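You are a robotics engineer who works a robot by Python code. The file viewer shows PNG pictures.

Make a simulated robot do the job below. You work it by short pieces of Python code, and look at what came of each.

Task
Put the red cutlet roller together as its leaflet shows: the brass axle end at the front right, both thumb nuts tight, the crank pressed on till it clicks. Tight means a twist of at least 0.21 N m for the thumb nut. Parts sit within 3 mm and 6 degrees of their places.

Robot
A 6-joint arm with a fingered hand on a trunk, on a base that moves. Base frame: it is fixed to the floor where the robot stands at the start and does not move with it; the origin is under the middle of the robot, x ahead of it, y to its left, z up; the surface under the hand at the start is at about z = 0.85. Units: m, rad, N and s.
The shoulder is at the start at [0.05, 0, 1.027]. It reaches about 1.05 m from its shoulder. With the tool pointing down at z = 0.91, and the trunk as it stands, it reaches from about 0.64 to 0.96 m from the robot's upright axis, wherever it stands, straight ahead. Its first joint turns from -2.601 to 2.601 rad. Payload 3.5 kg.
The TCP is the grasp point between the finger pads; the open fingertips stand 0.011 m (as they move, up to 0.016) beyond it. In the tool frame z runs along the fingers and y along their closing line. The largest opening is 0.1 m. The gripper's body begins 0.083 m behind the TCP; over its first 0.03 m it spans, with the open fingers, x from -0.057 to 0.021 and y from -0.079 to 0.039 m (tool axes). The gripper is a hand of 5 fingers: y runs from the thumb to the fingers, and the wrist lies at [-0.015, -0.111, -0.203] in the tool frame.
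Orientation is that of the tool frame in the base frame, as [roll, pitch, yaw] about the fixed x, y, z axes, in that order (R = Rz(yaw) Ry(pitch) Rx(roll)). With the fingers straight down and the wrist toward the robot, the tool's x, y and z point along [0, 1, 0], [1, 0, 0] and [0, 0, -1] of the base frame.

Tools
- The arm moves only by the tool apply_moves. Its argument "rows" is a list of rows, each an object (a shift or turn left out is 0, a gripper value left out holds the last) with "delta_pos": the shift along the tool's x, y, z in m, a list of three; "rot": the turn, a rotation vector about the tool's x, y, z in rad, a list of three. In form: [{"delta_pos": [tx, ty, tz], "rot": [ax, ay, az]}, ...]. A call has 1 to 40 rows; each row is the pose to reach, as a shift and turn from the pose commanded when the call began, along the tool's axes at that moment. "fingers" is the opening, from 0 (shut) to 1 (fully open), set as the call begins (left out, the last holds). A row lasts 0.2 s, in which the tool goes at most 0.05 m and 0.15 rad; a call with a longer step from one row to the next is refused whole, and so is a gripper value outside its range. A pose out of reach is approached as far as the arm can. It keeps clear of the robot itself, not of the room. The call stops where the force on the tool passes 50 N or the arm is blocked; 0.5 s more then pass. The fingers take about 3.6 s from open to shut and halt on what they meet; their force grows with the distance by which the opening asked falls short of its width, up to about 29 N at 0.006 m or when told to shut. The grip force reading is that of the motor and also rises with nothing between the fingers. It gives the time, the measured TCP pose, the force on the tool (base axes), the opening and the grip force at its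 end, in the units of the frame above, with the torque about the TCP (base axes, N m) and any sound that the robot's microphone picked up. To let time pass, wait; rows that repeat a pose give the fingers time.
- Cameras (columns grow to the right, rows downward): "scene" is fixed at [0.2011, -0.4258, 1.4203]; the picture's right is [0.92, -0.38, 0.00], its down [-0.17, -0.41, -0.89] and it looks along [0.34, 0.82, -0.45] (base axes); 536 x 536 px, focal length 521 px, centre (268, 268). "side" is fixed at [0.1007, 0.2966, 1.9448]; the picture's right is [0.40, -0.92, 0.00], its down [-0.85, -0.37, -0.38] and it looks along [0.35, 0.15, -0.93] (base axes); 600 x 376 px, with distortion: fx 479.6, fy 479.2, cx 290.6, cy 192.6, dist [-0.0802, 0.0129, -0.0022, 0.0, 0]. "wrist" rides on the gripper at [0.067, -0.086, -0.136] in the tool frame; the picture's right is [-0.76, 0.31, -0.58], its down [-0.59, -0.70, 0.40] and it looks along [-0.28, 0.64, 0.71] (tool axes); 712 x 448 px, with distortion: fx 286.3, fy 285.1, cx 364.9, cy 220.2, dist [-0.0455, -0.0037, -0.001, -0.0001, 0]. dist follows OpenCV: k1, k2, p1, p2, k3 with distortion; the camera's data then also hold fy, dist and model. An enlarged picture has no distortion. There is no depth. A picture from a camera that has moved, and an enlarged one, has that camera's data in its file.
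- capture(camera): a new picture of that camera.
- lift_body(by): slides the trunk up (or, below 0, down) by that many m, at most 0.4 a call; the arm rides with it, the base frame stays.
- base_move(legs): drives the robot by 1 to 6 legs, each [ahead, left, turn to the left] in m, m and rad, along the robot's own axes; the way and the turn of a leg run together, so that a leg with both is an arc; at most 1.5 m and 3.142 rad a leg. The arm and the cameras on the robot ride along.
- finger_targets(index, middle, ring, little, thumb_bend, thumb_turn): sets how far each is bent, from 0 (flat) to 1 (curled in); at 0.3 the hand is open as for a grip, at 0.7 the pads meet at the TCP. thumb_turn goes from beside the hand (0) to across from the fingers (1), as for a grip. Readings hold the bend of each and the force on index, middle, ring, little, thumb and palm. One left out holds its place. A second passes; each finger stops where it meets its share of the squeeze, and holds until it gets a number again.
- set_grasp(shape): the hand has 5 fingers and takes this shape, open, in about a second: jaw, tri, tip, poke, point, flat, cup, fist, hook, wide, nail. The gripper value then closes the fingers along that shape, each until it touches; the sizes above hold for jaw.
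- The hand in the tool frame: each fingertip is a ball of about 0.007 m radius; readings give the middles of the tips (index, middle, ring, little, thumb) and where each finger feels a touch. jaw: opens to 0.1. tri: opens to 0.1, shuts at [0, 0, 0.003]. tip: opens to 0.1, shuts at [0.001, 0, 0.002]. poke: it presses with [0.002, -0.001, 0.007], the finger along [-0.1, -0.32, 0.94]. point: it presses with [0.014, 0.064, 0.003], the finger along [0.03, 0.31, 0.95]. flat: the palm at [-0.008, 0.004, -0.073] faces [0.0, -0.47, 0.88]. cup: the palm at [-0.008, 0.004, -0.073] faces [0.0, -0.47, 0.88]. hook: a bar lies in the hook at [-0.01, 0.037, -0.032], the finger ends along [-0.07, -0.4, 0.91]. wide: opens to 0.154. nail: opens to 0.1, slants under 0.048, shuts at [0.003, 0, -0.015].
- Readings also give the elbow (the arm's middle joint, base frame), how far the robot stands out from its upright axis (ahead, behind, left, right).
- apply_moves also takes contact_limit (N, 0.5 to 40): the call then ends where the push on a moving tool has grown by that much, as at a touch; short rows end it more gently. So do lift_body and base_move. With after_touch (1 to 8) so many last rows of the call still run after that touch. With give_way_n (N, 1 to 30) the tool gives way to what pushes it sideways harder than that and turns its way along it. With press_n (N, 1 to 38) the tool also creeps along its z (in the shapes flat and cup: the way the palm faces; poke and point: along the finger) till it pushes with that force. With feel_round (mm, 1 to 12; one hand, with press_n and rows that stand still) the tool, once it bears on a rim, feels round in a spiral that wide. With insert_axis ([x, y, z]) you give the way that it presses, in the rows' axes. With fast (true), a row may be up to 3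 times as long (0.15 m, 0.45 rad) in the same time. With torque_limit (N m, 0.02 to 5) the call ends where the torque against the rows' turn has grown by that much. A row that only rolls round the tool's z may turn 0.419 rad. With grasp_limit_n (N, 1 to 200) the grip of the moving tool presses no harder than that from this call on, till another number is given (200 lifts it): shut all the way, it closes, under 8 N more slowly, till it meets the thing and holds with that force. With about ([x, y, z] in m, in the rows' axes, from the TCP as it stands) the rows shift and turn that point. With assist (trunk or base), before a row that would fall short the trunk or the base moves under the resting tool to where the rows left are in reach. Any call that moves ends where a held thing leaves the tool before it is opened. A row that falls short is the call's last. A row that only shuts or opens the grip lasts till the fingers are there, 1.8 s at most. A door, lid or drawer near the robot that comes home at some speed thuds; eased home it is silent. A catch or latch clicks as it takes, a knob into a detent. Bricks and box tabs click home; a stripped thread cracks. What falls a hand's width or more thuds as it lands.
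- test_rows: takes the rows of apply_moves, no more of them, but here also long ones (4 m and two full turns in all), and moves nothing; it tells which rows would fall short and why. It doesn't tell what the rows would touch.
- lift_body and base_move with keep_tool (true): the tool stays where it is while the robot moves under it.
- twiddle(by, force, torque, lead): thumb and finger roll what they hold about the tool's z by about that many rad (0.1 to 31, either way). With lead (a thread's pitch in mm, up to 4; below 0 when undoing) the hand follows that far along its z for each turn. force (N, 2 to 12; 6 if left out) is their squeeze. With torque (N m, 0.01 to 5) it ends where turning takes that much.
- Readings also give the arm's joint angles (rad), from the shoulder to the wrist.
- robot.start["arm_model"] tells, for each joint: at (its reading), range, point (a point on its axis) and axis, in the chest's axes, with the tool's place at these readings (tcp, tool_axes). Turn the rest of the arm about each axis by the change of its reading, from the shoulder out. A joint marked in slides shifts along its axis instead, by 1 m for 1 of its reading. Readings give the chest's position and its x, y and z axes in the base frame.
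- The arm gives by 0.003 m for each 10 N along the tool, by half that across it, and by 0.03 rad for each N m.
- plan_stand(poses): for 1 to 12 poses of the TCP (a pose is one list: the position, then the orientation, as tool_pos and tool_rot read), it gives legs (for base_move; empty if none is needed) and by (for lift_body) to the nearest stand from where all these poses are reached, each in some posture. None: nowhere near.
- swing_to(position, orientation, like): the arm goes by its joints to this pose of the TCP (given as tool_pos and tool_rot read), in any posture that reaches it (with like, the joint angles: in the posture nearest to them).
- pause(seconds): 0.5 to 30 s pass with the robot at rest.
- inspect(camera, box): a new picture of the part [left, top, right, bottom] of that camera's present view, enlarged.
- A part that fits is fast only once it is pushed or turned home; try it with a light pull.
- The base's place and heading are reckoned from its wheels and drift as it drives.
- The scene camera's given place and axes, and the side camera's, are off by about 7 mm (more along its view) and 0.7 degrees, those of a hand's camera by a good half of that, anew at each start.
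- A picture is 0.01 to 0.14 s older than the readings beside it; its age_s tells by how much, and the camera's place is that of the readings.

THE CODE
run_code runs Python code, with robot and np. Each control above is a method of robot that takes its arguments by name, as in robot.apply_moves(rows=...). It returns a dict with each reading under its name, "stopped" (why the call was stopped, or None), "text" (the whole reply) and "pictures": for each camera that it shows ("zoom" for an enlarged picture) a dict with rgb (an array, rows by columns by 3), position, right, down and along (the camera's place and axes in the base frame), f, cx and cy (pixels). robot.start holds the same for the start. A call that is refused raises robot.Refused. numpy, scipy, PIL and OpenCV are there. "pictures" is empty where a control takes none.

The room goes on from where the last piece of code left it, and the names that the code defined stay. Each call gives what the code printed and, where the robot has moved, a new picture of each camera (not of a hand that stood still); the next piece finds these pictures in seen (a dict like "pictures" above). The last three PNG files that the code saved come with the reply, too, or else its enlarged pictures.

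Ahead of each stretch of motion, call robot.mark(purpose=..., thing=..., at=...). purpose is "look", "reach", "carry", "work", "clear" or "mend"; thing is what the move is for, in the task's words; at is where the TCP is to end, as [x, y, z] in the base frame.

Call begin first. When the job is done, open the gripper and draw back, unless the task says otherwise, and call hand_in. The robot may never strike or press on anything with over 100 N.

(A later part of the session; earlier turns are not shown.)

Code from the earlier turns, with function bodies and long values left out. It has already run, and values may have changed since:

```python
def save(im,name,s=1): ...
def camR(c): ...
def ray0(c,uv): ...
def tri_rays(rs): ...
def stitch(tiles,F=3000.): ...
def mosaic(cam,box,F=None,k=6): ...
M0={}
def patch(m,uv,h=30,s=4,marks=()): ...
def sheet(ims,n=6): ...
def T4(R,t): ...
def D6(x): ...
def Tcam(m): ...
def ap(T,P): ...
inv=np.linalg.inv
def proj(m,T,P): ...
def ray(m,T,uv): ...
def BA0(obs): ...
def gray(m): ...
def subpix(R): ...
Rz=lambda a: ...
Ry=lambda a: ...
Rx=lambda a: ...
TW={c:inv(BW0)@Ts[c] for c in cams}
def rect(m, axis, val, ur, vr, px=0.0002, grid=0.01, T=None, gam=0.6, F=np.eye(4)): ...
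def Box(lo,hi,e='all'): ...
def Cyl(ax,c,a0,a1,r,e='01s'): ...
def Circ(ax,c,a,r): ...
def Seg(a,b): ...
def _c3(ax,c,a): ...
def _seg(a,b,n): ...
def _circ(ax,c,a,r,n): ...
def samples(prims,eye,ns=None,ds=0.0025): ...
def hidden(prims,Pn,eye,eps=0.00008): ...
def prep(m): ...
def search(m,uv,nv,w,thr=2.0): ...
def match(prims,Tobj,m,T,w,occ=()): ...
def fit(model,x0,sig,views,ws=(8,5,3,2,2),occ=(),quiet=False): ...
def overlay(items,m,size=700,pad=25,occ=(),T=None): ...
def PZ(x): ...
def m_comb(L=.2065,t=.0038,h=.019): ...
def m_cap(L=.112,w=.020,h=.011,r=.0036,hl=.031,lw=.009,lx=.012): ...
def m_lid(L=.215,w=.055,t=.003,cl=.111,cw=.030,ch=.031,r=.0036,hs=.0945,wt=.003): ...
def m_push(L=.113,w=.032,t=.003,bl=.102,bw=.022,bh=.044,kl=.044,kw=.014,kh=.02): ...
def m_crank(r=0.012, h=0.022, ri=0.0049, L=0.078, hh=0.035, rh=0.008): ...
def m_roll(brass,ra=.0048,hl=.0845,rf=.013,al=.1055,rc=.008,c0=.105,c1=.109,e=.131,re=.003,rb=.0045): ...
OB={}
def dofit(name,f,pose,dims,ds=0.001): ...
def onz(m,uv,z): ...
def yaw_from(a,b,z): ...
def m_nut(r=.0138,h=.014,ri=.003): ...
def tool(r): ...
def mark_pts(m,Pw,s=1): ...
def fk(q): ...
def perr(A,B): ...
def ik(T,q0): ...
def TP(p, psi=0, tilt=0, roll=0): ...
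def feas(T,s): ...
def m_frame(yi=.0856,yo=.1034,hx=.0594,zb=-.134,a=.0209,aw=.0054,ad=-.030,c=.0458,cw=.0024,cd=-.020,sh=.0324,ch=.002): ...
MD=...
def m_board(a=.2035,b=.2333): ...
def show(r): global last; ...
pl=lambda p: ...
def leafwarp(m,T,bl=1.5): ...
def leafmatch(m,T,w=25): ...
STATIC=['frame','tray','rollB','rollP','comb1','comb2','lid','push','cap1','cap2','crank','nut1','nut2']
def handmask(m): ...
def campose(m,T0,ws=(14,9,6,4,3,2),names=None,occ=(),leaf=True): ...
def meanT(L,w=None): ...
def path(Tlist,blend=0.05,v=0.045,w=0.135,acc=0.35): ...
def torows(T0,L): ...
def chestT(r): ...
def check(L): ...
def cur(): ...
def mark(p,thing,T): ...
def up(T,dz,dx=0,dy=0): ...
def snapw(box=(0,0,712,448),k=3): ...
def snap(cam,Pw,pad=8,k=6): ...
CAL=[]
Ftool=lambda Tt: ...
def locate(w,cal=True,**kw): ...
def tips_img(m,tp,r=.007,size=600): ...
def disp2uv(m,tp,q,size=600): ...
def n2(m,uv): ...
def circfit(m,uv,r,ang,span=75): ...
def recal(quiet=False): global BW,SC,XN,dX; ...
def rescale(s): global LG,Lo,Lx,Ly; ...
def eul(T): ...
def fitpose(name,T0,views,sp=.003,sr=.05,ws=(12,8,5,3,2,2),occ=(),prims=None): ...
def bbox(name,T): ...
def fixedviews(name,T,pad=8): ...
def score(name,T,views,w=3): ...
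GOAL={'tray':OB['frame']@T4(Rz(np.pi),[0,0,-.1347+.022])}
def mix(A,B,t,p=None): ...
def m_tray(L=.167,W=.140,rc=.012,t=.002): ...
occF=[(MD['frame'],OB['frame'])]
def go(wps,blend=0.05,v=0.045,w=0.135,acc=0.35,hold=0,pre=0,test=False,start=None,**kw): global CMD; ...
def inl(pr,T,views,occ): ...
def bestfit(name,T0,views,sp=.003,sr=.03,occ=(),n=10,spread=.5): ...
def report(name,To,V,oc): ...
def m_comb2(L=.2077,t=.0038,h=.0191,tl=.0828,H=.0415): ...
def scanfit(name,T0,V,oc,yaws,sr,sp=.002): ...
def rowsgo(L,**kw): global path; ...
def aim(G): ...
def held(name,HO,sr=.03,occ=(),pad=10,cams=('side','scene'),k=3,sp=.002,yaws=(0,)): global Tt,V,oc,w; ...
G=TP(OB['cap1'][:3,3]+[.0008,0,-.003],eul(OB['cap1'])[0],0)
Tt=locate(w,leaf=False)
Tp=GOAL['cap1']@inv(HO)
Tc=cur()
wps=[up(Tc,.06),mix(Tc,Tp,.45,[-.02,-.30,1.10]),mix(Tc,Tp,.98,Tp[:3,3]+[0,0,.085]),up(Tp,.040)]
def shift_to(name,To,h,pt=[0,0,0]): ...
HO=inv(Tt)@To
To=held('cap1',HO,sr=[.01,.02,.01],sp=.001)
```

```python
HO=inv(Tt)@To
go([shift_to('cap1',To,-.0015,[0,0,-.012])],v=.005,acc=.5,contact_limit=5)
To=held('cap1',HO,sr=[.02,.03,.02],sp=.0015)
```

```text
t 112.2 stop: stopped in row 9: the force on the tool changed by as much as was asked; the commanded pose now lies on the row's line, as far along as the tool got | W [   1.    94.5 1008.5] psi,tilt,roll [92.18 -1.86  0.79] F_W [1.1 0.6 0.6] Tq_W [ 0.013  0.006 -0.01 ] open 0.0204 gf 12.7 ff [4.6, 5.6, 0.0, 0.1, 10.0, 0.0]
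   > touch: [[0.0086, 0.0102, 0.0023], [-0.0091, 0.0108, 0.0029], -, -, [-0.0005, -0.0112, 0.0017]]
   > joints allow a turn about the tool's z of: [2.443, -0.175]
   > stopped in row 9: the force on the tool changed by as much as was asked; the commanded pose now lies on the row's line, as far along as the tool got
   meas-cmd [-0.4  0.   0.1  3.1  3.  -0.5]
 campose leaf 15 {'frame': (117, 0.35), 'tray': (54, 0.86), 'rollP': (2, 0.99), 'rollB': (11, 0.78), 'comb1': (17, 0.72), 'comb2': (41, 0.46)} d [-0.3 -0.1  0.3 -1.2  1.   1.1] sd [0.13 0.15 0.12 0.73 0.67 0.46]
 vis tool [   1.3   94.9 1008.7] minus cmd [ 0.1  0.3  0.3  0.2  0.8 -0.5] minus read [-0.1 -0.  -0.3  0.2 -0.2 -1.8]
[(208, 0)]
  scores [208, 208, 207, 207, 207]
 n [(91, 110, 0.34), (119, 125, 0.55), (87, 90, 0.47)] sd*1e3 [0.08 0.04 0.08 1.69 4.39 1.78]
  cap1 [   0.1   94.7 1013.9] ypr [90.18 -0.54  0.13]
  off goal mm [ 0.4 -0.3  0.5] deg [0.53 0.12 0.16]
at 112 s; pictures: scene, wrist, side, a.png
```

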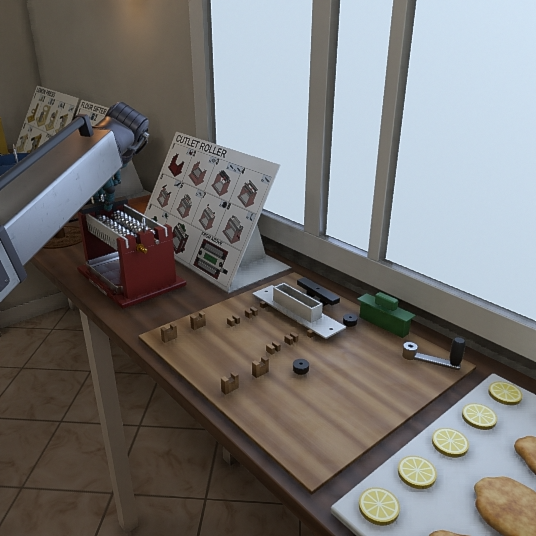

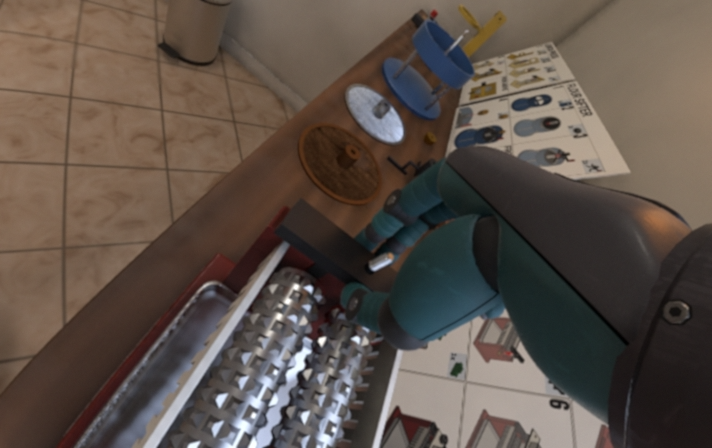

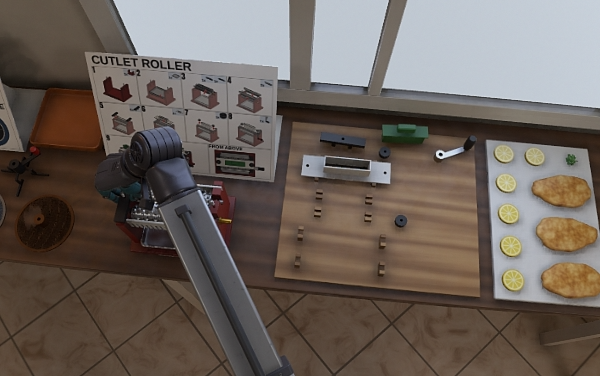

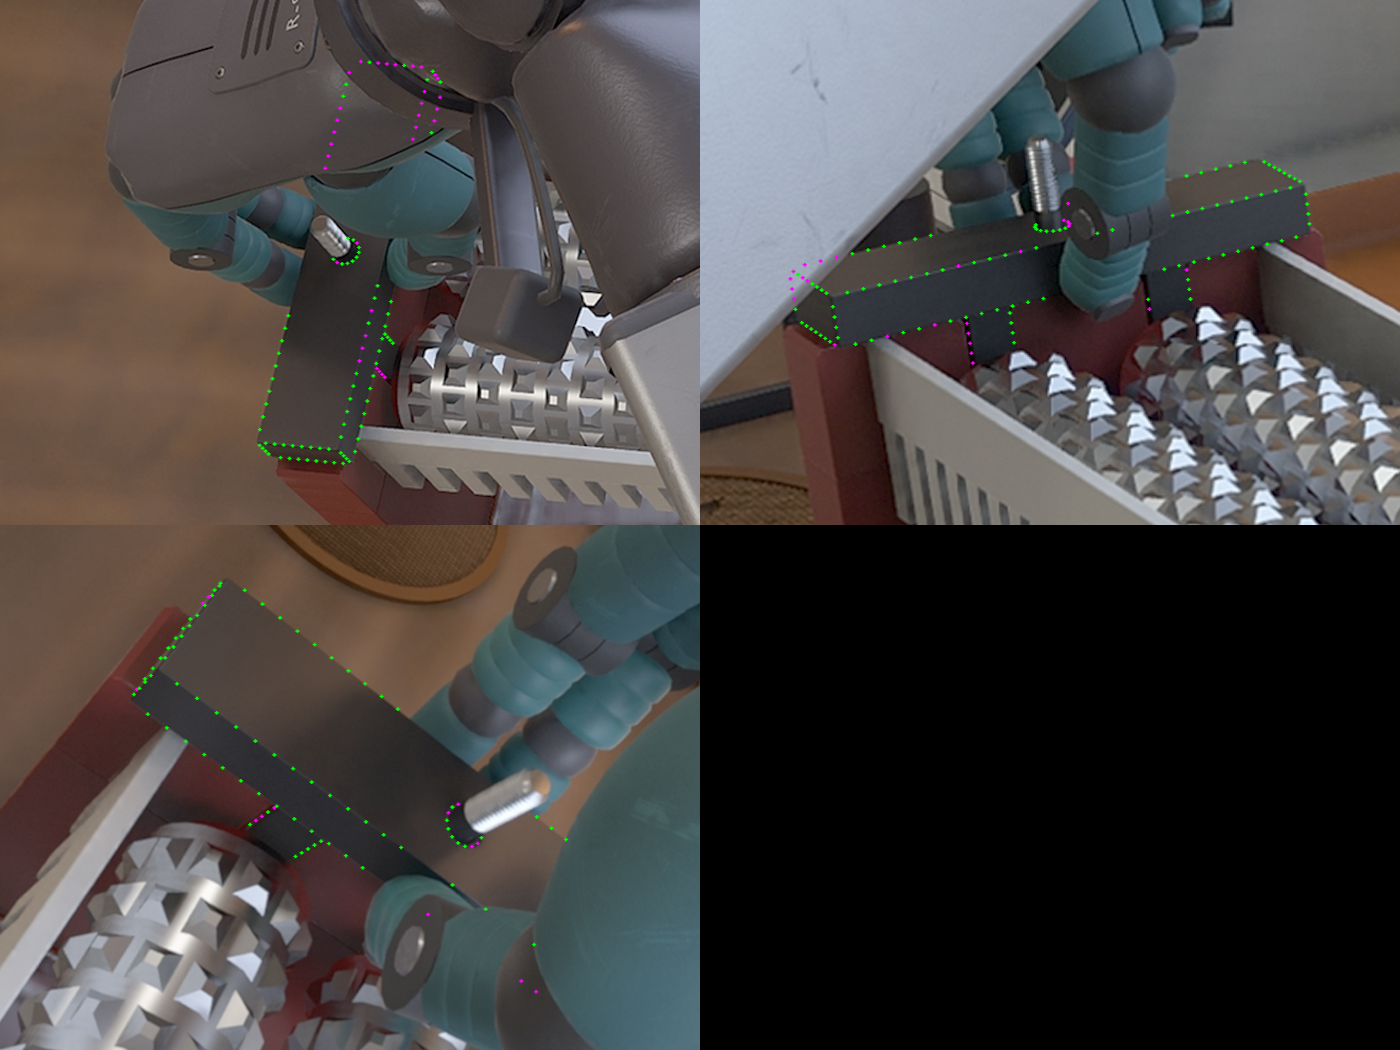

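```python
for a,b in[((752,150),(828,352)),((970,167),(982,417))]:
    print(tri_rays([ray(M0['side'],TW['side'],np.array(a)/.5),ray(M0['scene'],TW['scene'],np.array(b)/.45)]))
OB['cap1']=T4(GOAL['cap1'][:3,:3],To[:3,3]-[0,0,.0003]);STATIC.append('cap1')
Tc=cur();mark('clear','bearing cap',up(Tc,.06))
go([],hold=1,fingers=.35)
G=TP(OB['cap2'][:3,3]+[.0003,0,-.0025],eul(OB['cap2'])[0],0)
mark('reach','second bearing cap',G)
wps=[up(Tc,.075),mix(Tc,G,.65,[.04,-.26,1.08]),up(G,.12,-.01),up(G,.024)]
go(wps,blend=[.025,.08,.04],test=True)
go(wps,blend=[.025,.08,.04])
w=snapw();Tt=locate(w,leaf=False)
V=fixedviews('cap1',OB['cap1']);OB['cap1']=bestfit('cap1',OB['cap1'],V,sp=.001,sr=.01,occ=occF,n=3);report('cap1',OB['cap1'],V,occF)
```

```text
(array([ 0.3411, -0.2713,  0.9546]), [np.float64(0.0013398422998993364), np.float64(0.0013398422998994151)])
(array([ 0.342 , -0.4403,  0.9539]), [np.float64(0.001112402333628781), np.float64(0.001112402333628978)])
t 113.9 stop: None | W [   2.5   94.3 1007.5] psi,tilt,roll [92.18 -1.85  0.78] F_W [0.5 0.  0.2] Tq_W [-0.006  0.013  0.04 ] open 0.0359 gf 0.1 ff [0.1, 0.0, 0.1, 0.1, 0.0, 0.0]
   > mean force: [-0.26, 0.05, 0.3]
   > joints allow a turn about the tool's z of: [2.443, -0.175]
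   meas-cmd [ 1.3 -0.3 -1.   2.5  2.4 -0.4]
 rows 19 q end [-0.3929  1.6851  0.      0.2758 -0.1082 -1.0465  0.1793] margin [1.6837 0.4286 0.0261 2.2838 0.4933 2.0077]
every row is in reach

t 118.2 stop: None | W [ 248.  -362.1  912.6] psi,tilt,roll [-4.12 -0.   -0.02] F_W [0.4 1.  0.3] Tq_W [-0.013 -0.006  0.04 ] open 0.0359 gf 0.1 ff [0.1, 0.1, 0.0, 0.0, 0.1, 0.0]
   > joints allow a turn about the tool's z of: [0.873, -1.047]
   meas-cmd [-0.5 -0.5  0.5 -0.3 -0.   2.9]
 campose leaf 0 {'lid': (239, 0.37), 'push': (50, 0.49), 'cap2': (107, 0.26), 'crank': (7, 0.46), 'nut2': (67, 0.51), 'board': (23, 0.25)} d [-0.2 -0.5  0.5 -0.6 -1.5 -1.5] sd [0.09 0.1  0.05 0.52 0.45 0.35]
 vis tool [ 248.6 -363.   913. ] minus cmd [ 0.3 -1.1  0.7 -0.3  1.   1.1] minus read [ 0.5  0.3 -0.3  0.1  1.7  1.3]
  scores [260, 260, 260]
 n [(152, 152, 0.13), (159, 159, 0.27)] sd*1e3 [0.05 0.06 0.06 1.44 3.82 1.29]
  cap1 [   0.2   94.3 1013.8] ypr [90.05 -0.76  0.08]
  off goal mm [ 0.5 -0.6  0.5] deg [0.75 0.07 0.04]
at 118 s; pictures: scene, wrist, side, a.png
```

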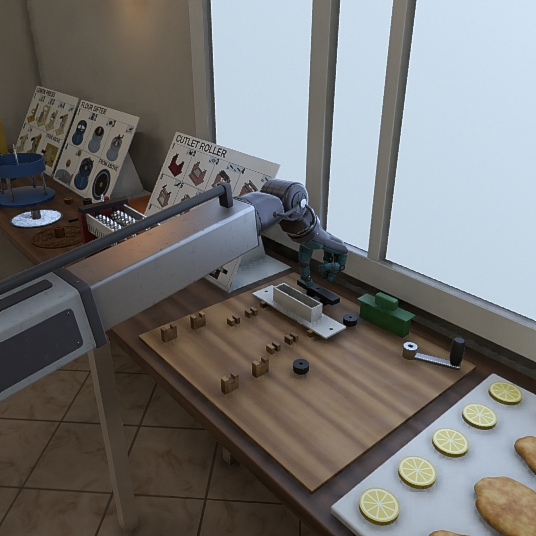

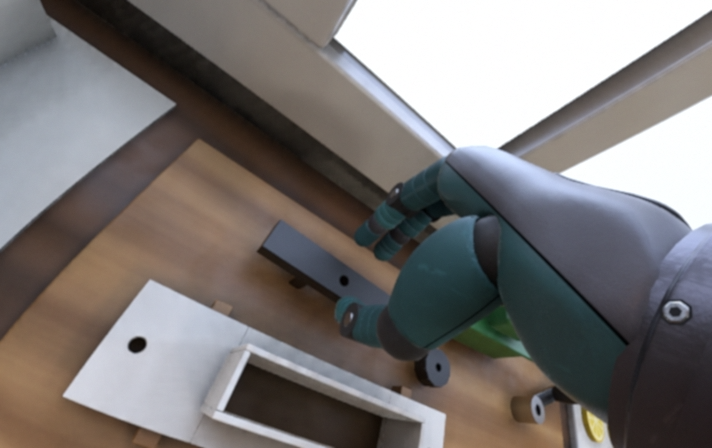

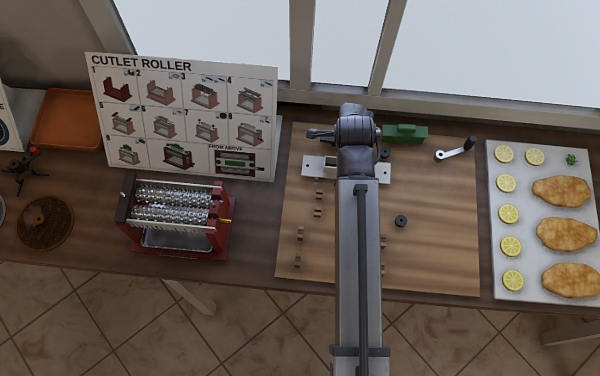

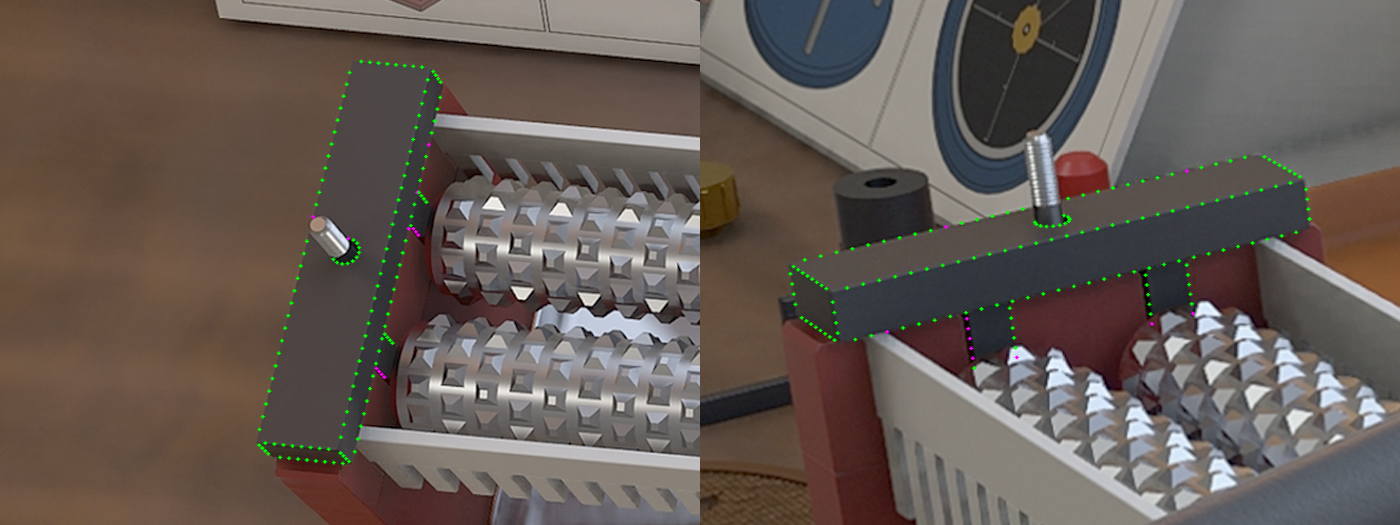

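```python
go([aim(G)],v=.02,contact_limit=4)
go([],hold=1,fingers=0.18,grasp_limit_n=12)
print(last['fingertips']);assert last['finger forces'][4]>5
STATIC.remove('cap2')
V=fixedviews('cap2',OB['cap2']);To=scanfit('cap2',OB['cap2'],V,(),(-4,-2,0,2,4),[.005,.02,.02],[.002,.002,.0005]);HO=inv(cur())@To
GOAL['cap2']=OB['frame']@T4(Rz(np.pi/2),[0,-.095,.0122])
Tp=GOAL['cap2']@inv(HO);Tc=cur()
mark('carry','second bearing cap',Tp)
wps=[up(Tc,.07),mix(Tc,Tp,.5,[.09,-.31,1.08]),mix(Tc,Tp,.98,Tp[:3,3]+[0,0,.085]),up(Tp,.039)]
go(wps,blend=[.035,.08,.025],acc=.25,test=True)
go(wps,blend=[.035,.08,.025],acc=.25)
To=held('cap2',HO,sr=[.03,.06,.02],yaws=(-4,-2,0,2,4))
print(ap(OB['frame'],[0,-.095,.0325]),ap(To,[0,0,-.0119]))
```

```text
t 119.6 stop: None | W [ 248.9 -360.9  888.3] psi,tilt,roll [-4.11 -0.   -0.02] F_W [ 0.  -1.2 -0.2] Tq_W [ 0.    -0.032  0.   ] open 0.0359 gf 0.1 ff [0.0, 0.0, 0.1, 0.0, 0.0, 0.1]
   > joints allow a turn about the tool's z of: [0.873, -1.047]
   meas-cmd [ 0.7 -0.4  1.  -0.5  0.5  3.4]
t 121.1 stop: None | W [ 249.  -360.8  888.6] psi,tilt,roll [-4.11 -0.12 -0.02] F_W [-0.8 -0.7  0.3] Tq_W [-0.026  0.019  0.   ] open 0.0214 gf 12.4 ff [4.3, 5.5, 0.0, 0.0, 9.7, 0.1]
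   > mean force: [-0.18, -0.09, 0.14]
   > touch: [[0.0079, 0.0113, 0.0027], [-0.0078, 0.0106, 0.0034], -, -, [0.0003, -0.0107, 0.0022]]
   > joints allow a turn about the tool's z of: [0.873, -1.047]
   meas-cmd [ 0.4 -0.1  0.8 -0.5 -1.6  2.8]
[[0.0084, 0.0158, 0.0029], [-0.0093, 0.015, 0.0021], [-0.0228, -0.0168, -0.046], [-0.0309, -0.0168, -0.0553], [0.0011, -0.0161, 0.0019]]
[(130, -4), (130, 2), (129, -2), (129, 0)]
  scores [133, 133, 133, 132, 131]
 n [(98, 150, 0.95), (107, 117, 0.29)] sd*1e3 [0.13 0.1  0.12 2.21 6.   2.3 ]
  cap2 [ 248.6 -362.   891.2] ypr [-6.79  1.45  0.22]
 rows 18 q end [-0.6484  1.8909  0.      0.2229  0.6379 -1.6428 -1.1514] margin [1.917  0.45   0.0533 2.2245 0.344  1.8506]
would fall short: row 15, 16, 17, 18 (row 15: the arm would meet the robot's body; short by 0.009 m and 0.035 rad; the last pose is in reach with the trunk moved by 0.15 m; with assist the robot looks for a place from which the rows are in reach)

t 124.6 stop: None | W [  10.  -122.1 1093.2] psi,tilt,roll [84.66 -1.11 -0.49] F_W [ 0.1 -0.  -0.9] Tq_W [-0.006  0.013  0.   ] open 0.0192 gf 10.8 ff [3.8, 5.9, 0.1, 0.0, 9.6, 0.1]
   > touch: [[0.0094, 0.0105, 0.0047], [-0.0094, 0.01, 0.0031], -, -, [0.0003, -0.0111, 0.0025]]
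   > out of reach, approached as far as the arm can: row 15 (row 15: the arm would meet the robot's body; short by 0.009 m and 0.035 rad)
   > joints allow a turn about the tool's z of: [2.618, 0.0]
   meas-cmd [  11.5  -27.1   43.6   -6.7   -3.6 -138.2]
 campose leaf 35 {'frame': (411, 0.47), 'board': (18, 0.59), 'tray': (82, 1.09), 'rollP': (26, 0.35), 'rollB': (76, 0.28), 'comb1': (51, 0.28), 'comb2': (85, 0.32), 'cap1': (158, 0.34)} d [-0.2  0.5 -0.3 -1.   0.7 -0.6] sd [0.17 0.11 0.06 0.34 0.49 0.24]
 vis tool [   9.6 -121.9 1093.2] minus cmd [-0.4  0.2 -0.  -1.2  0.2  0. ] minus read [ 0.2 -0.7 -0.  -0.5 -1.  -0.4]
[(186, -4), (185, -2), (178, 4), (177, 2)]
  scores [184, 181, 181, 177, 176]
 n [(92, 122, 0.48), (135, 138, 0.38), (74, 98, 0.8)] sd*1e3 [0.07 0.04 0.06 1.46 4.   1.81]
  cap2 [  10.2 -122.8 1095.7] ypr [81.01 -0.67 -0.86]
  off goal mm [ 10.4 -27.8  82.1] deg [ 0.6  -0.92 -9.02]
[-0.0002 -0.095   1.0339] [ 0.0104 -0.1227  1.0838]
at 125 s; pictures: scene, wrist, side, a.png
```

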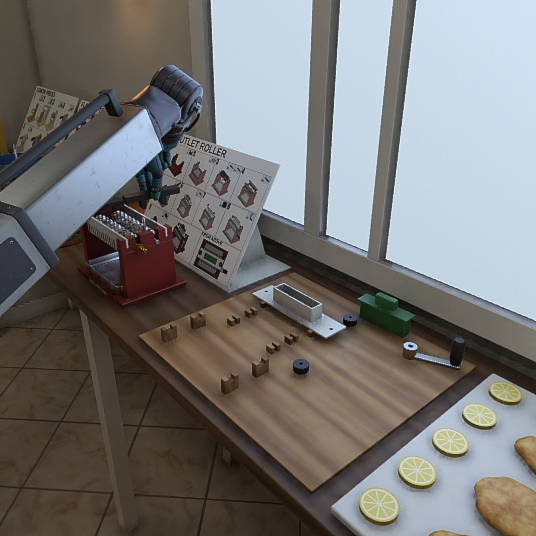

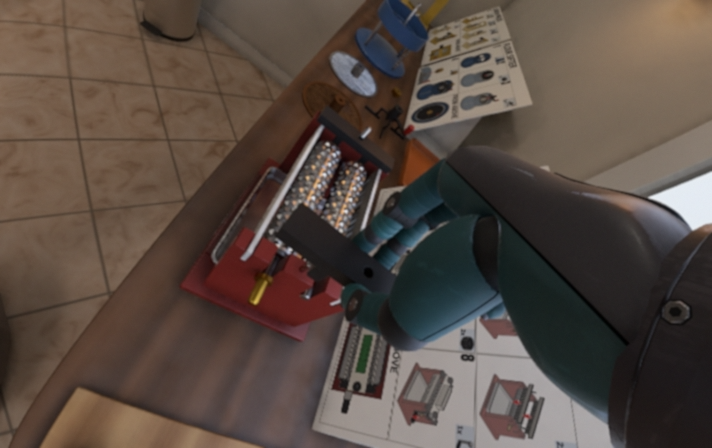

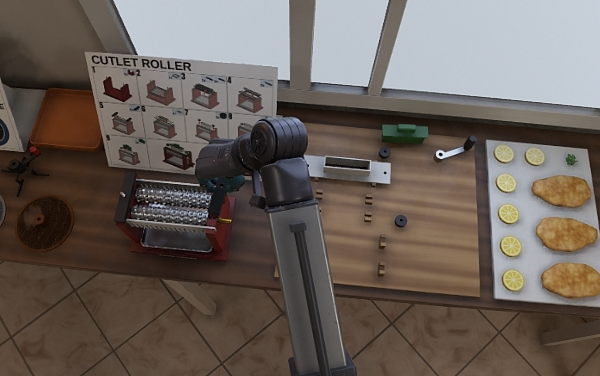

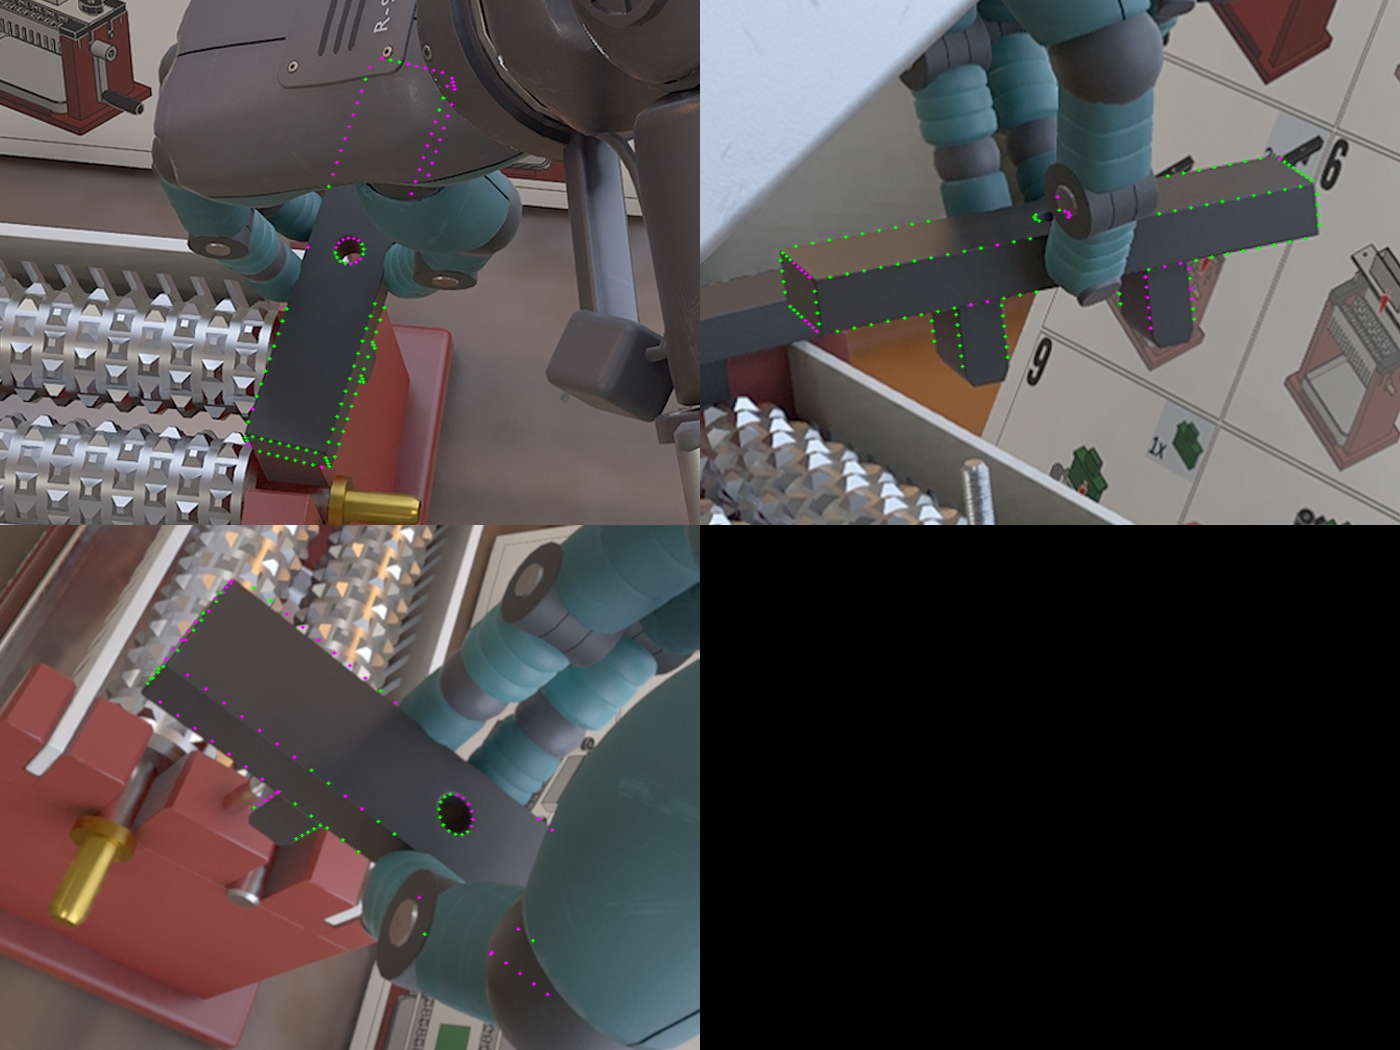

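```python
HO=inv(Tt)@To;Tp=GOAL['cap2']@inv(HO)
r=show(robot.lift_body(by=0.15,keep_tool=True));CMD=tool(r);print(r['chest position'],r['joint angles'])
def ok(wps,**kw):
    T0=cur();L=path([T0]+list(wps),**kw);check(L);t=robot.test_rows(rows=torows(T0,L))['text'].split('fingertips')[0];print(t);return t.startswith('every row')
ok([up(Tp,.062),up(Tp,.037),up(Tp,0)],blend=.015,v=.02,w=.08)
```

```text
t 127.6 stop: None | W [  10.3 -122.3 1093.4] psi,tilt,roll [84.48 -1.28 -0.26] F_W [-0.3  0.1  0.2] Tq_W [-0.019  0.006  0.01 ] open 0.0172 gf 3.4 ff [1.6, 3.5, 0.0, 0.0, 5.1, 0.0]
   > touch: [[0.0086, 0.0115, 0.004], [-0.0082, 0.0097, 0.0044], -, -, [0.0005, -0.0118, 0.0039]]
[-0.1683, 0.0782, 1.1734] [-0.606, 1.749, 0.0, 0.185, 0.613, -1.475, -1.157]
 rows 8 q end [-0.6529  1.6275  0.      0.1941  0.6306 -1.4542 -1.3109] margin [1.9127 0.6615 0.1329 2.2318 0.4912 1.6911]
every row is in reach
at 128 s; pictures: scene, wrist, side
```

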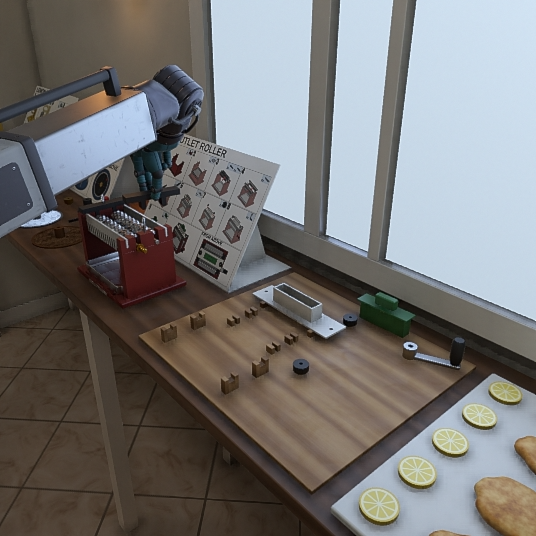

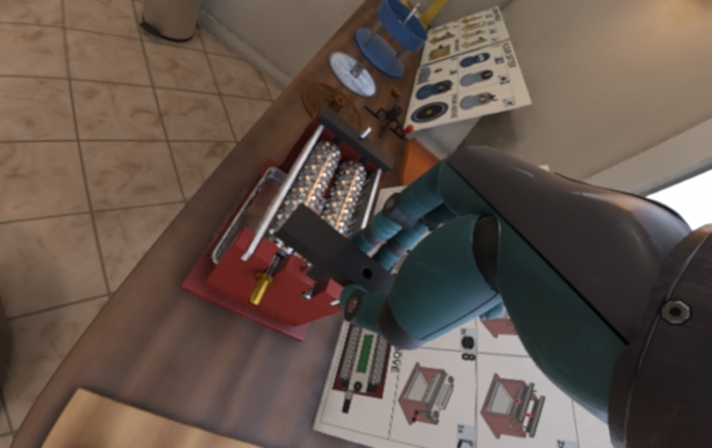

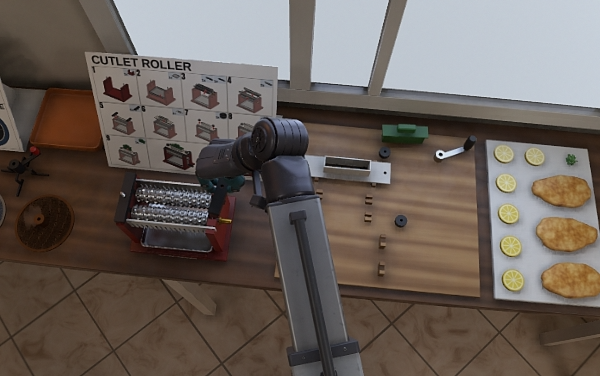

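```python
go([up(Tp,.062),up(Tp,.038)],blend=.015,v=.02,w=.08,fingers=.13,grasp_limit_n=12)
To=held('cap2',HO,sr=[.03,.06,.02],yaws=(-4,-2,0,2,4))
print(ap(OB['frame'],[0,-.095,.0325]),ap(To,[0,0,-.0119]),last['fingertips'])
```

```text
t 129.2 stop: None | W [  -0.7  -94.  1049. ] psi,tilt,roll [93.41 -0.36  0.54] F_W [ 0.6 -0.2 -0.1] Tq_W [-0.007  0.044 -0.01 ] open 0.0172 gf 11.5 ff [5.4, 6.3, 0.0, 0.1, 11.6, 0.1]
   > touch: [[0.0087, 0.0108, 0.0036], [-0.0093, 0.0098, 0.0037], -, -, [0.0003, -0.0119, 0.003]]
   > joints allow a turn about the tool's z of: [3.142, 0.0]
   meas-cmd [ 0.3  0.3 -0.1 -1.2  1.9 -4.4]
 campose leaf 30 {'frame': (387, 0.53), 'board': (15, 0.39), 'tray': (75, 1.01), 'rollP': (27, 0.7), 'rollB': (78, 0.2), 'comb1': (18, 0.15), 'comb2': (72, 0.34), 'cap1': (125, 0.47)} d [-0.2 -0.4 -1.5 -0.1  2.4 -0.8] sd [0.12 0.09 0.06 0.3  0.39 0.22]
 vis tool [  -2.   -94.6 1048.6] minus cmd [-1.1 -0.3 -0.4 -1.7 -0.  -5.3] minus read [-0.4 -0.6  1.3  1.2 -1.9 -0.4]
[(192, 2), (192, 4), (191, 0), (190, -2)]
  scores [194, 193, 193, 193, 192]
 n [(87, 117, 0.39), (128, 129, 0.44), (84, 104, 0.65)] sd*1e3 [0.07 0.04 0.07 1.44 4.43 1.74]
  cap2 [  -1.3  -95.4 1050.8] ypr [90.05  0.19 -0.44]
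  off goal mm [-1.1 -0.4 37.2] deg [-0.2  -0.46  0.04]
[-0.0002 -0.095   1.0339] [-0.0012 -0.0955  1.0389] [[0.0084, 0.0148, 0.0039], [-0.009, 0.0141, 0.0035], [-0.0231, -0.0194, -0.0551], [-0.0323, -0.0172, -0.0619], [-0.0002, -0.0163, 0.0032]]
at 129 s; pictures: scene, wrist, side, a.png
```

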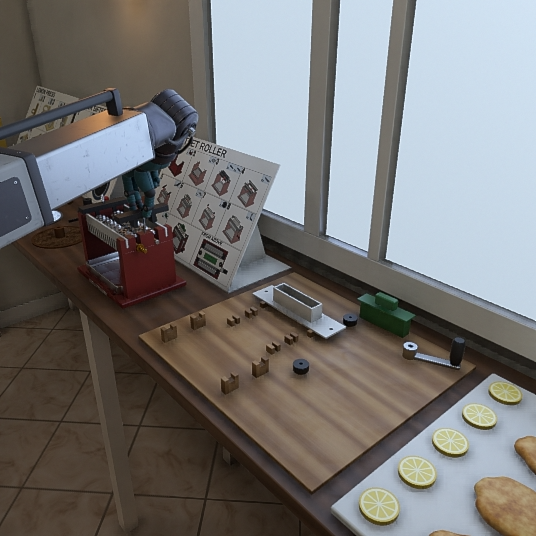

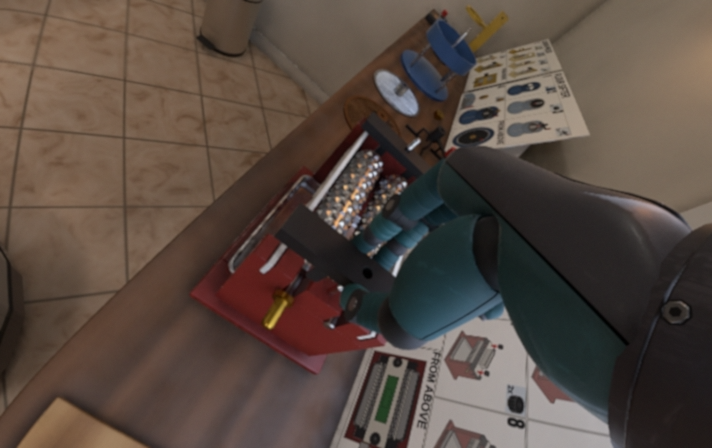

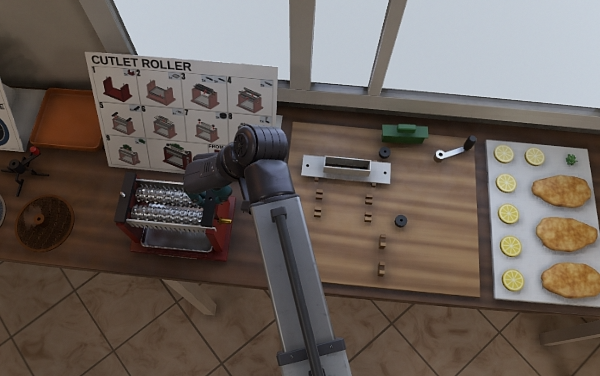

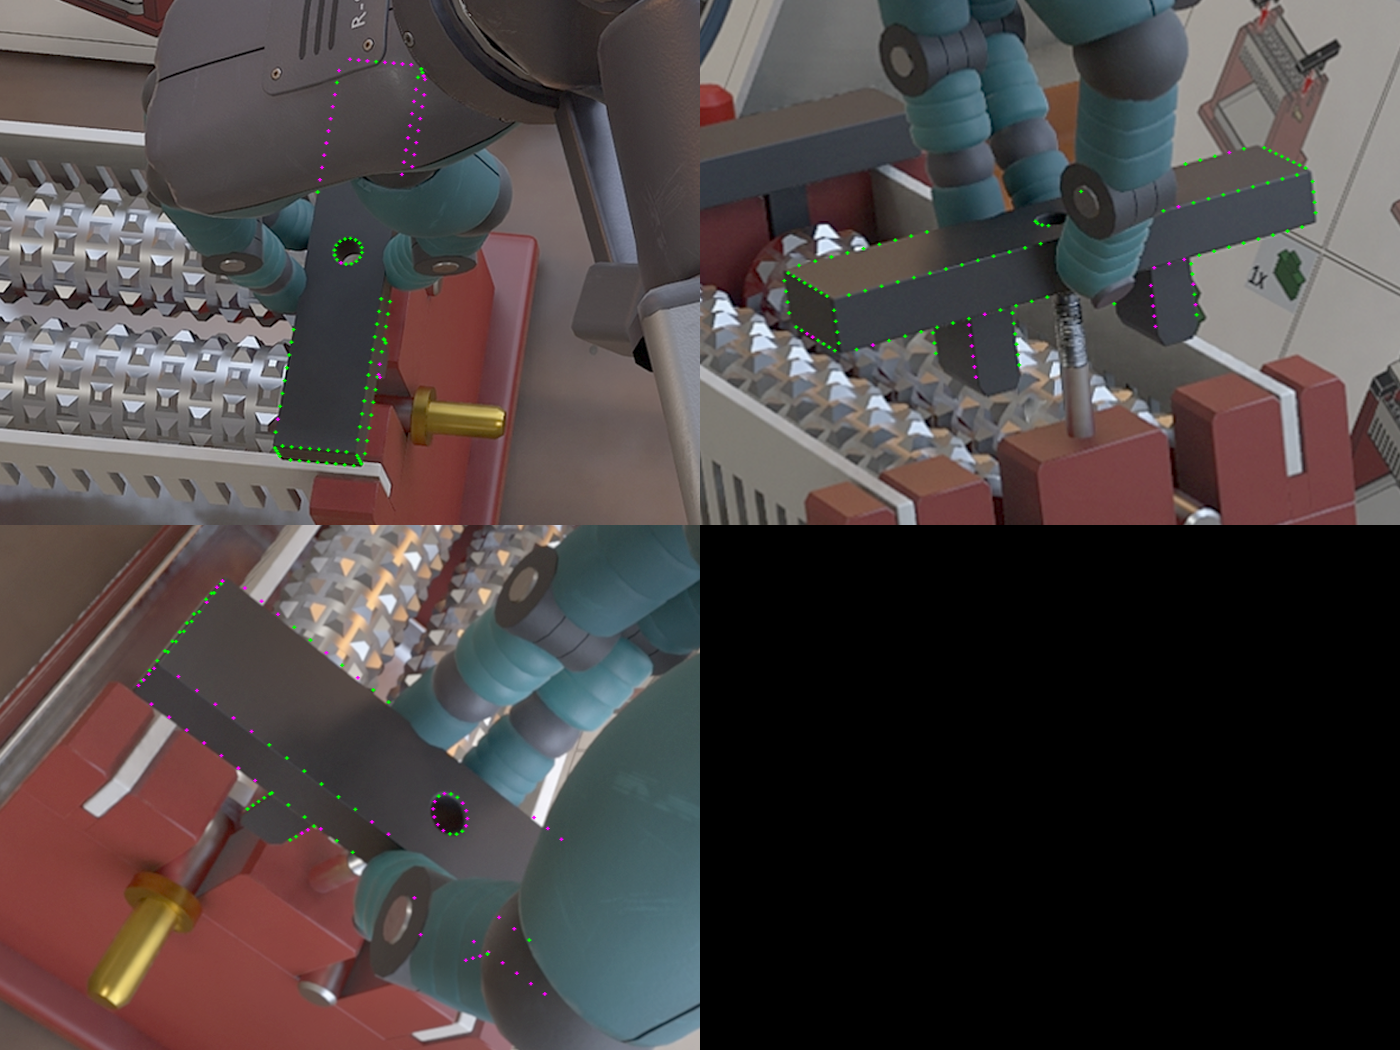

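```python
HO=inv(Tt)@To
go([shift_to('cap2',To,.035,[0,0,-.012]),shift_to('cap2',To,-.0015,[0,0,-.012])],blend=.001,v=.005,acc=.4,contact_limit=5)
To=held('cap2',HO,sr=[.02,.03,.02],sp=.0015)
```

```text
t 131.5 stop: None | W [   0.1  -93.3 1012.2] psi,tilt,roll [93.35 -0.31  0.48] F_W [-0.6 -0.5  2.8] Tq_W [-0.     0.032 -0.   ] open 0.0171 gf 11.8 ff [5.4, 6.6, 0.0, 0.0, 12.5, 0.1]
   > touch: [[0.0091, 0.0106, 0.0038], [-0.0085, 0.0104, 0.0039], -, -, [-0.0002, -0.0121, 0.0028]]
   > joints allow a turn about the tool's z of: [3.142, -0.175]
   meas-cmd [-0.   0.5  1.9 -1.9  0.5 -4.5]
 campose leaf 22 {'frame': (326, 0.42), 'board': (12, 0.23), 'tray': (71, 1.28), 'rollP': (6, 0.88), 'rollB': (71, 0.32), 'comb1': (1, 1.71), 'comb2': (74, 0.26), 'cap1': (122, 0.52)} d [-0.4 -0.1 -0.8 -0.4 -0.8 -1.1] sd [0.1  0.08 0.05 0.27 0.33 0.25]
 vis tool [  -0.9  -94.2 1011.8] minus cmd [-0.9 -0.6  0.6 -0.3  0.  -4.5] minus read [-0.5 -0.6  0.3 -1.  -0.3  0.9]
[(203, 0)]
  scores [204, 203, 203, 203, 202]
 n [(81, 113, 0.4), (126, 128, 0.41), (86, 103, 0.65)] sd*1e3 [0.07 0.05 0.07 1.48 4.39 1.62]
  cap2 [  -0.3  -95.2 1013.8] ypr [90.11 -0.53  0.14]
  off goal mm [-0.1 -0.1  0.2] deg [0.52 0.13 0.09]
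at 132 s; pictures: scene, wrist, side, a.png
```

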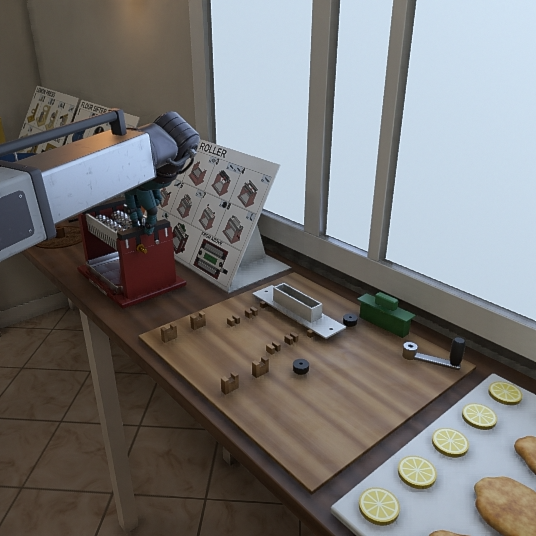

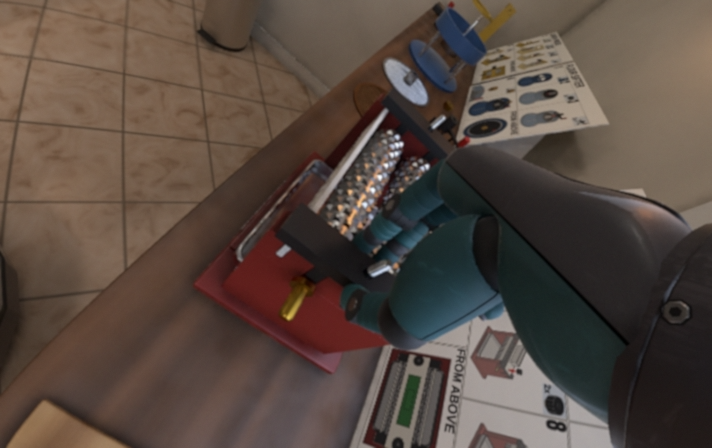

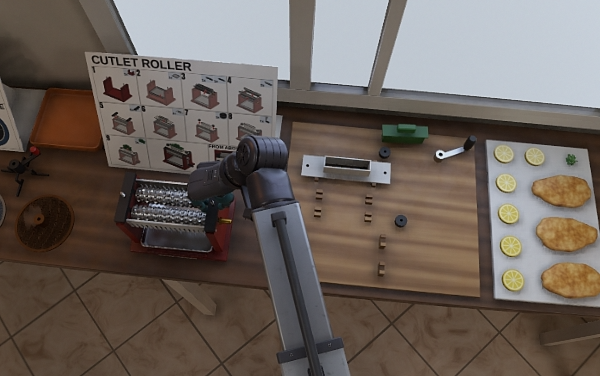

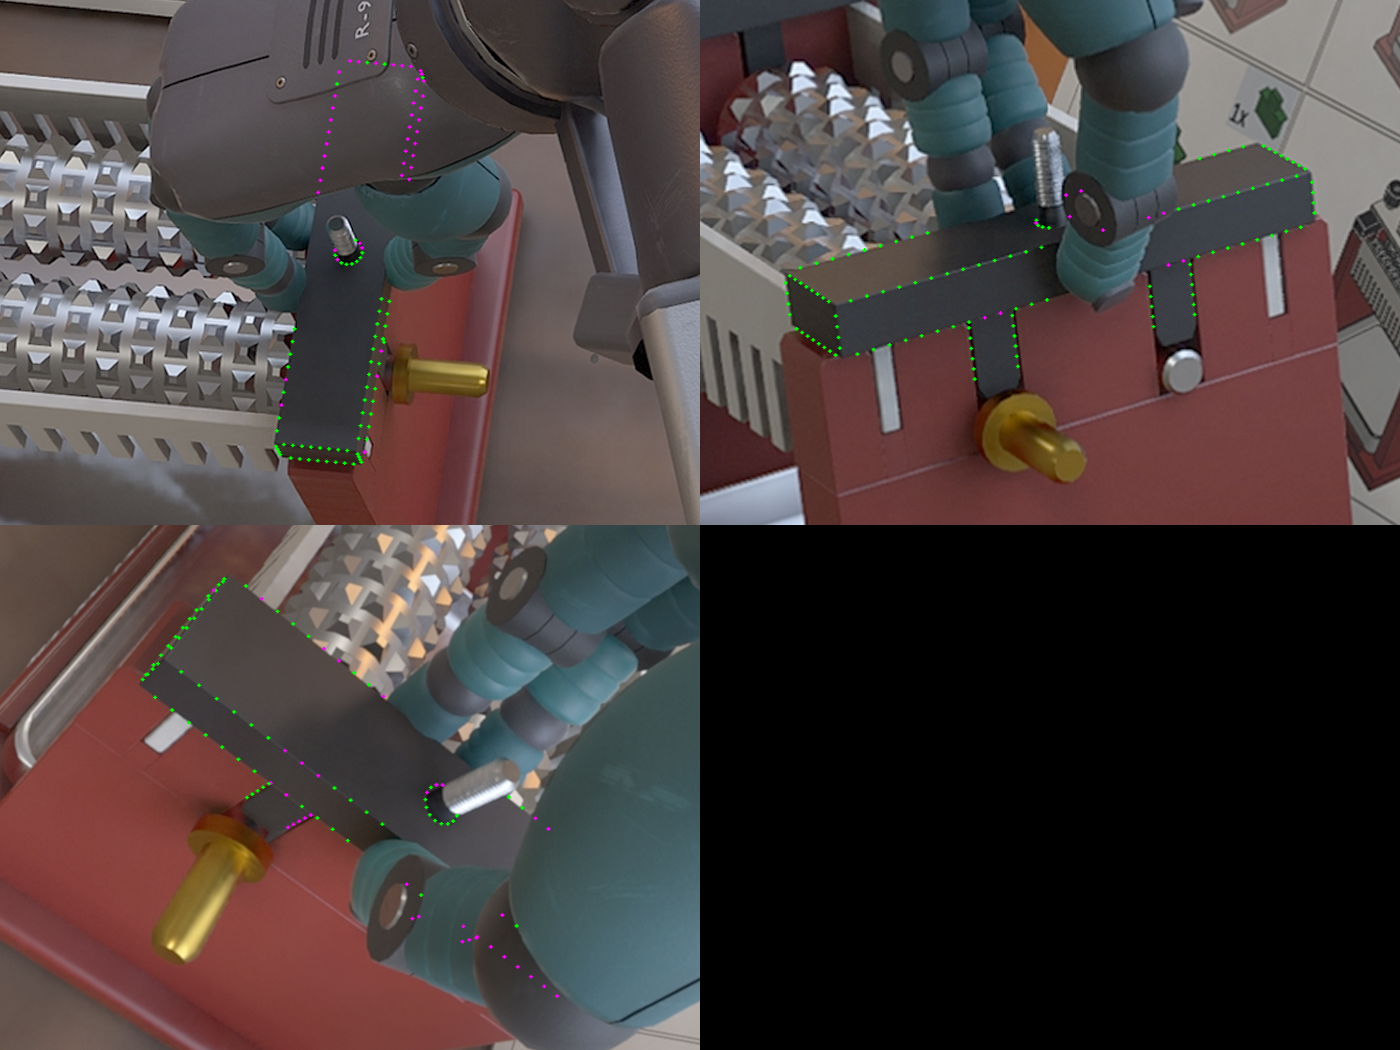

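```python
OB['cap2']=To;STATIC.append('cap2')
Tc=cur();mark('clear','second bearing cap',up(Tc,.06))
go([],hold=1,fingers=.35)
G=TP(OB['lid'][:3,3]+[.0003,0,.0245],eul(OB['lid'])[0],0)
mark('reach','lid with chute',G)
wps=[mix(Tc,G,.03,Tc[:3,3]+[0,0,.068]),mix(Tc,G,.65,[.07,-.29,1.07]),up(G,.11,-.005),up(G,.03)]
assert ok(wps,blend=[.022,.08,.04])
go(wps,blend=[.022,.08,.04],fingers=.44)
w=snapw();Tt=locate(w,leaf=False)
go([aim(G)],v=.02,contact_limit=4)
go([],hold=1,fingers=0.21,grasp_limit_n=13)
print(last['fingertips']);assert last['finger forces'][4]>5
STATIC.remove('lid')
V=fixedviews('lid',OB['lid']);To=scanfit('lid',OB['lid'],V,(),np.arange(-4,4.1,1),[.005,.02,.02],[.002,.002,.0005]);HO=inv(cur())@To
save(np.hstack([overlay([(MD['lid'],To)],m,pad=40) for m in V]),'a.png')
```

```text
t 133.2 stop: None | W [  -1.2  -94.2 1010.6] psi,tilt,roll [93.29 -0.31  0.48] F_W [ 0.3  0.5 -0.3] Tq_W [ 0.019 -0.006  0.03 ] open 0.0327 gf 0.0 ff [0.0, 0.0, 0.1, 0.0, 0.1, 0.0]
   > mean force: [0.09, 0.15, 1.08]
   > joints allow a turn about the tool's z of: [3.142, -0.175]
   meas-cmd [-1.3 -0.6 -0.7 -1.5  0.4 -4.6]
 rows 17 q end [-0.3733  1.5093  0.      0.1969 -0.0548 -0.8644  0.0903] margin [1.9113 0.6742 0.1321 2.2357 0.5227 1.7125]
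every row is in reach

t 137.1 stop: None | W [ 175.4 -375.5  928.5] psi,tilt,roll [-0.28 -0.02  0.16] F_W [-0.4 -0.3  0.4] Tq_W [ 0.026 -0.019 -0.01 ] open 0.0426 gf 0.1 ff [0.0, 0.1, 0.0, 0.0, 0.1, 0.1]
   > joints allow a turn about the tool's z of: [1.745, -1.571]
   meas-cmd [ 1.5 -0.4 -1.5  2.8 -0.3  2.2]
 campose leaf 0 {'lid': (247, 0.29), 'crank': (18, 0.34), 'board': (28, 0.15)} d [-0.2  0.7  0.2  0.  -2.6  0.4] sd [0.16 0.14 0.08 0.67 0.67 0.41]
 vis tool [ 174.8 -375.   928.8] minus cmd [ 0.2  0.3 -0.5  3.  -0.3  1.9] minus read [-0.5  0.  -0.8  2.1  1.3  0.7]
t 138.7 stop: None | W [ 174.3 -375.3  898.7] psi,tilt,roll [-0.28  0.11  0.17] F_W [ 0.2 -0.1  0.8] Tq_W [ 0.003  0.01  -0.   ] open 0.0426 gf 0.1 ff [0.1, 0.0, 0.1, 0.1, 0.1, 0.0]
   > joints allow a turn about the tool's z of: [1.745, -1.571]
   meas-cmd [ 0.6  0.2 -1.8  4.4  1.7  3.2]
t 140.0 stop: None | W [ 174.1 -375.2  898.8] psi,tilt,roll [-0.28 -0.02  0.17] F_W [0.1 0.2 0.1] Tq_W [-0.018 -0.057 -0.03 ] open 0.0243 gf 13.7 ff [6.8, 5.9, 0.0, 0.1, 12.4, 0.1]
   > mean force: [0.13, -0.11, 0.29]
   > touch: [[0.0086, 0.0136, 0.0042], [-0.0098, 0.0136, 0.0043], -, -, [0.0005, -0.0161, 0.003]]
   > joints allow a turn about the tool's z of: [1.745, -1.571]
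   meas-cmd [ 0.1  0.3 -0.8  3.5 -0.8  2.5]
[[0.0092, 0.0188, 0.0042], [-0.0092, 0.0193, 0.0038], [-0.0229, -0.018, -0.0457], [-0.0307, -0.0166, -0.0545], [-0.0001, -0.0208, 0.0024]]
[(474, np.float64(0.0)), (473, np.float64(2.0)), (473, np.float64(-3.0)), (472, np.float64(3.0))]
  scores [473, 473, 472, 472, 472]
 n [(289, 367, 0.39), (317, 333, 0.23)] sd*1e3 [0.06 0.04 0.05 0.51 1.71 0.69]
  lid [ 172.7 -375.2  875.8] ypr [0.23 0.21 0.07]
at 140 s; pictures: scene, wrist, side, a.png
```

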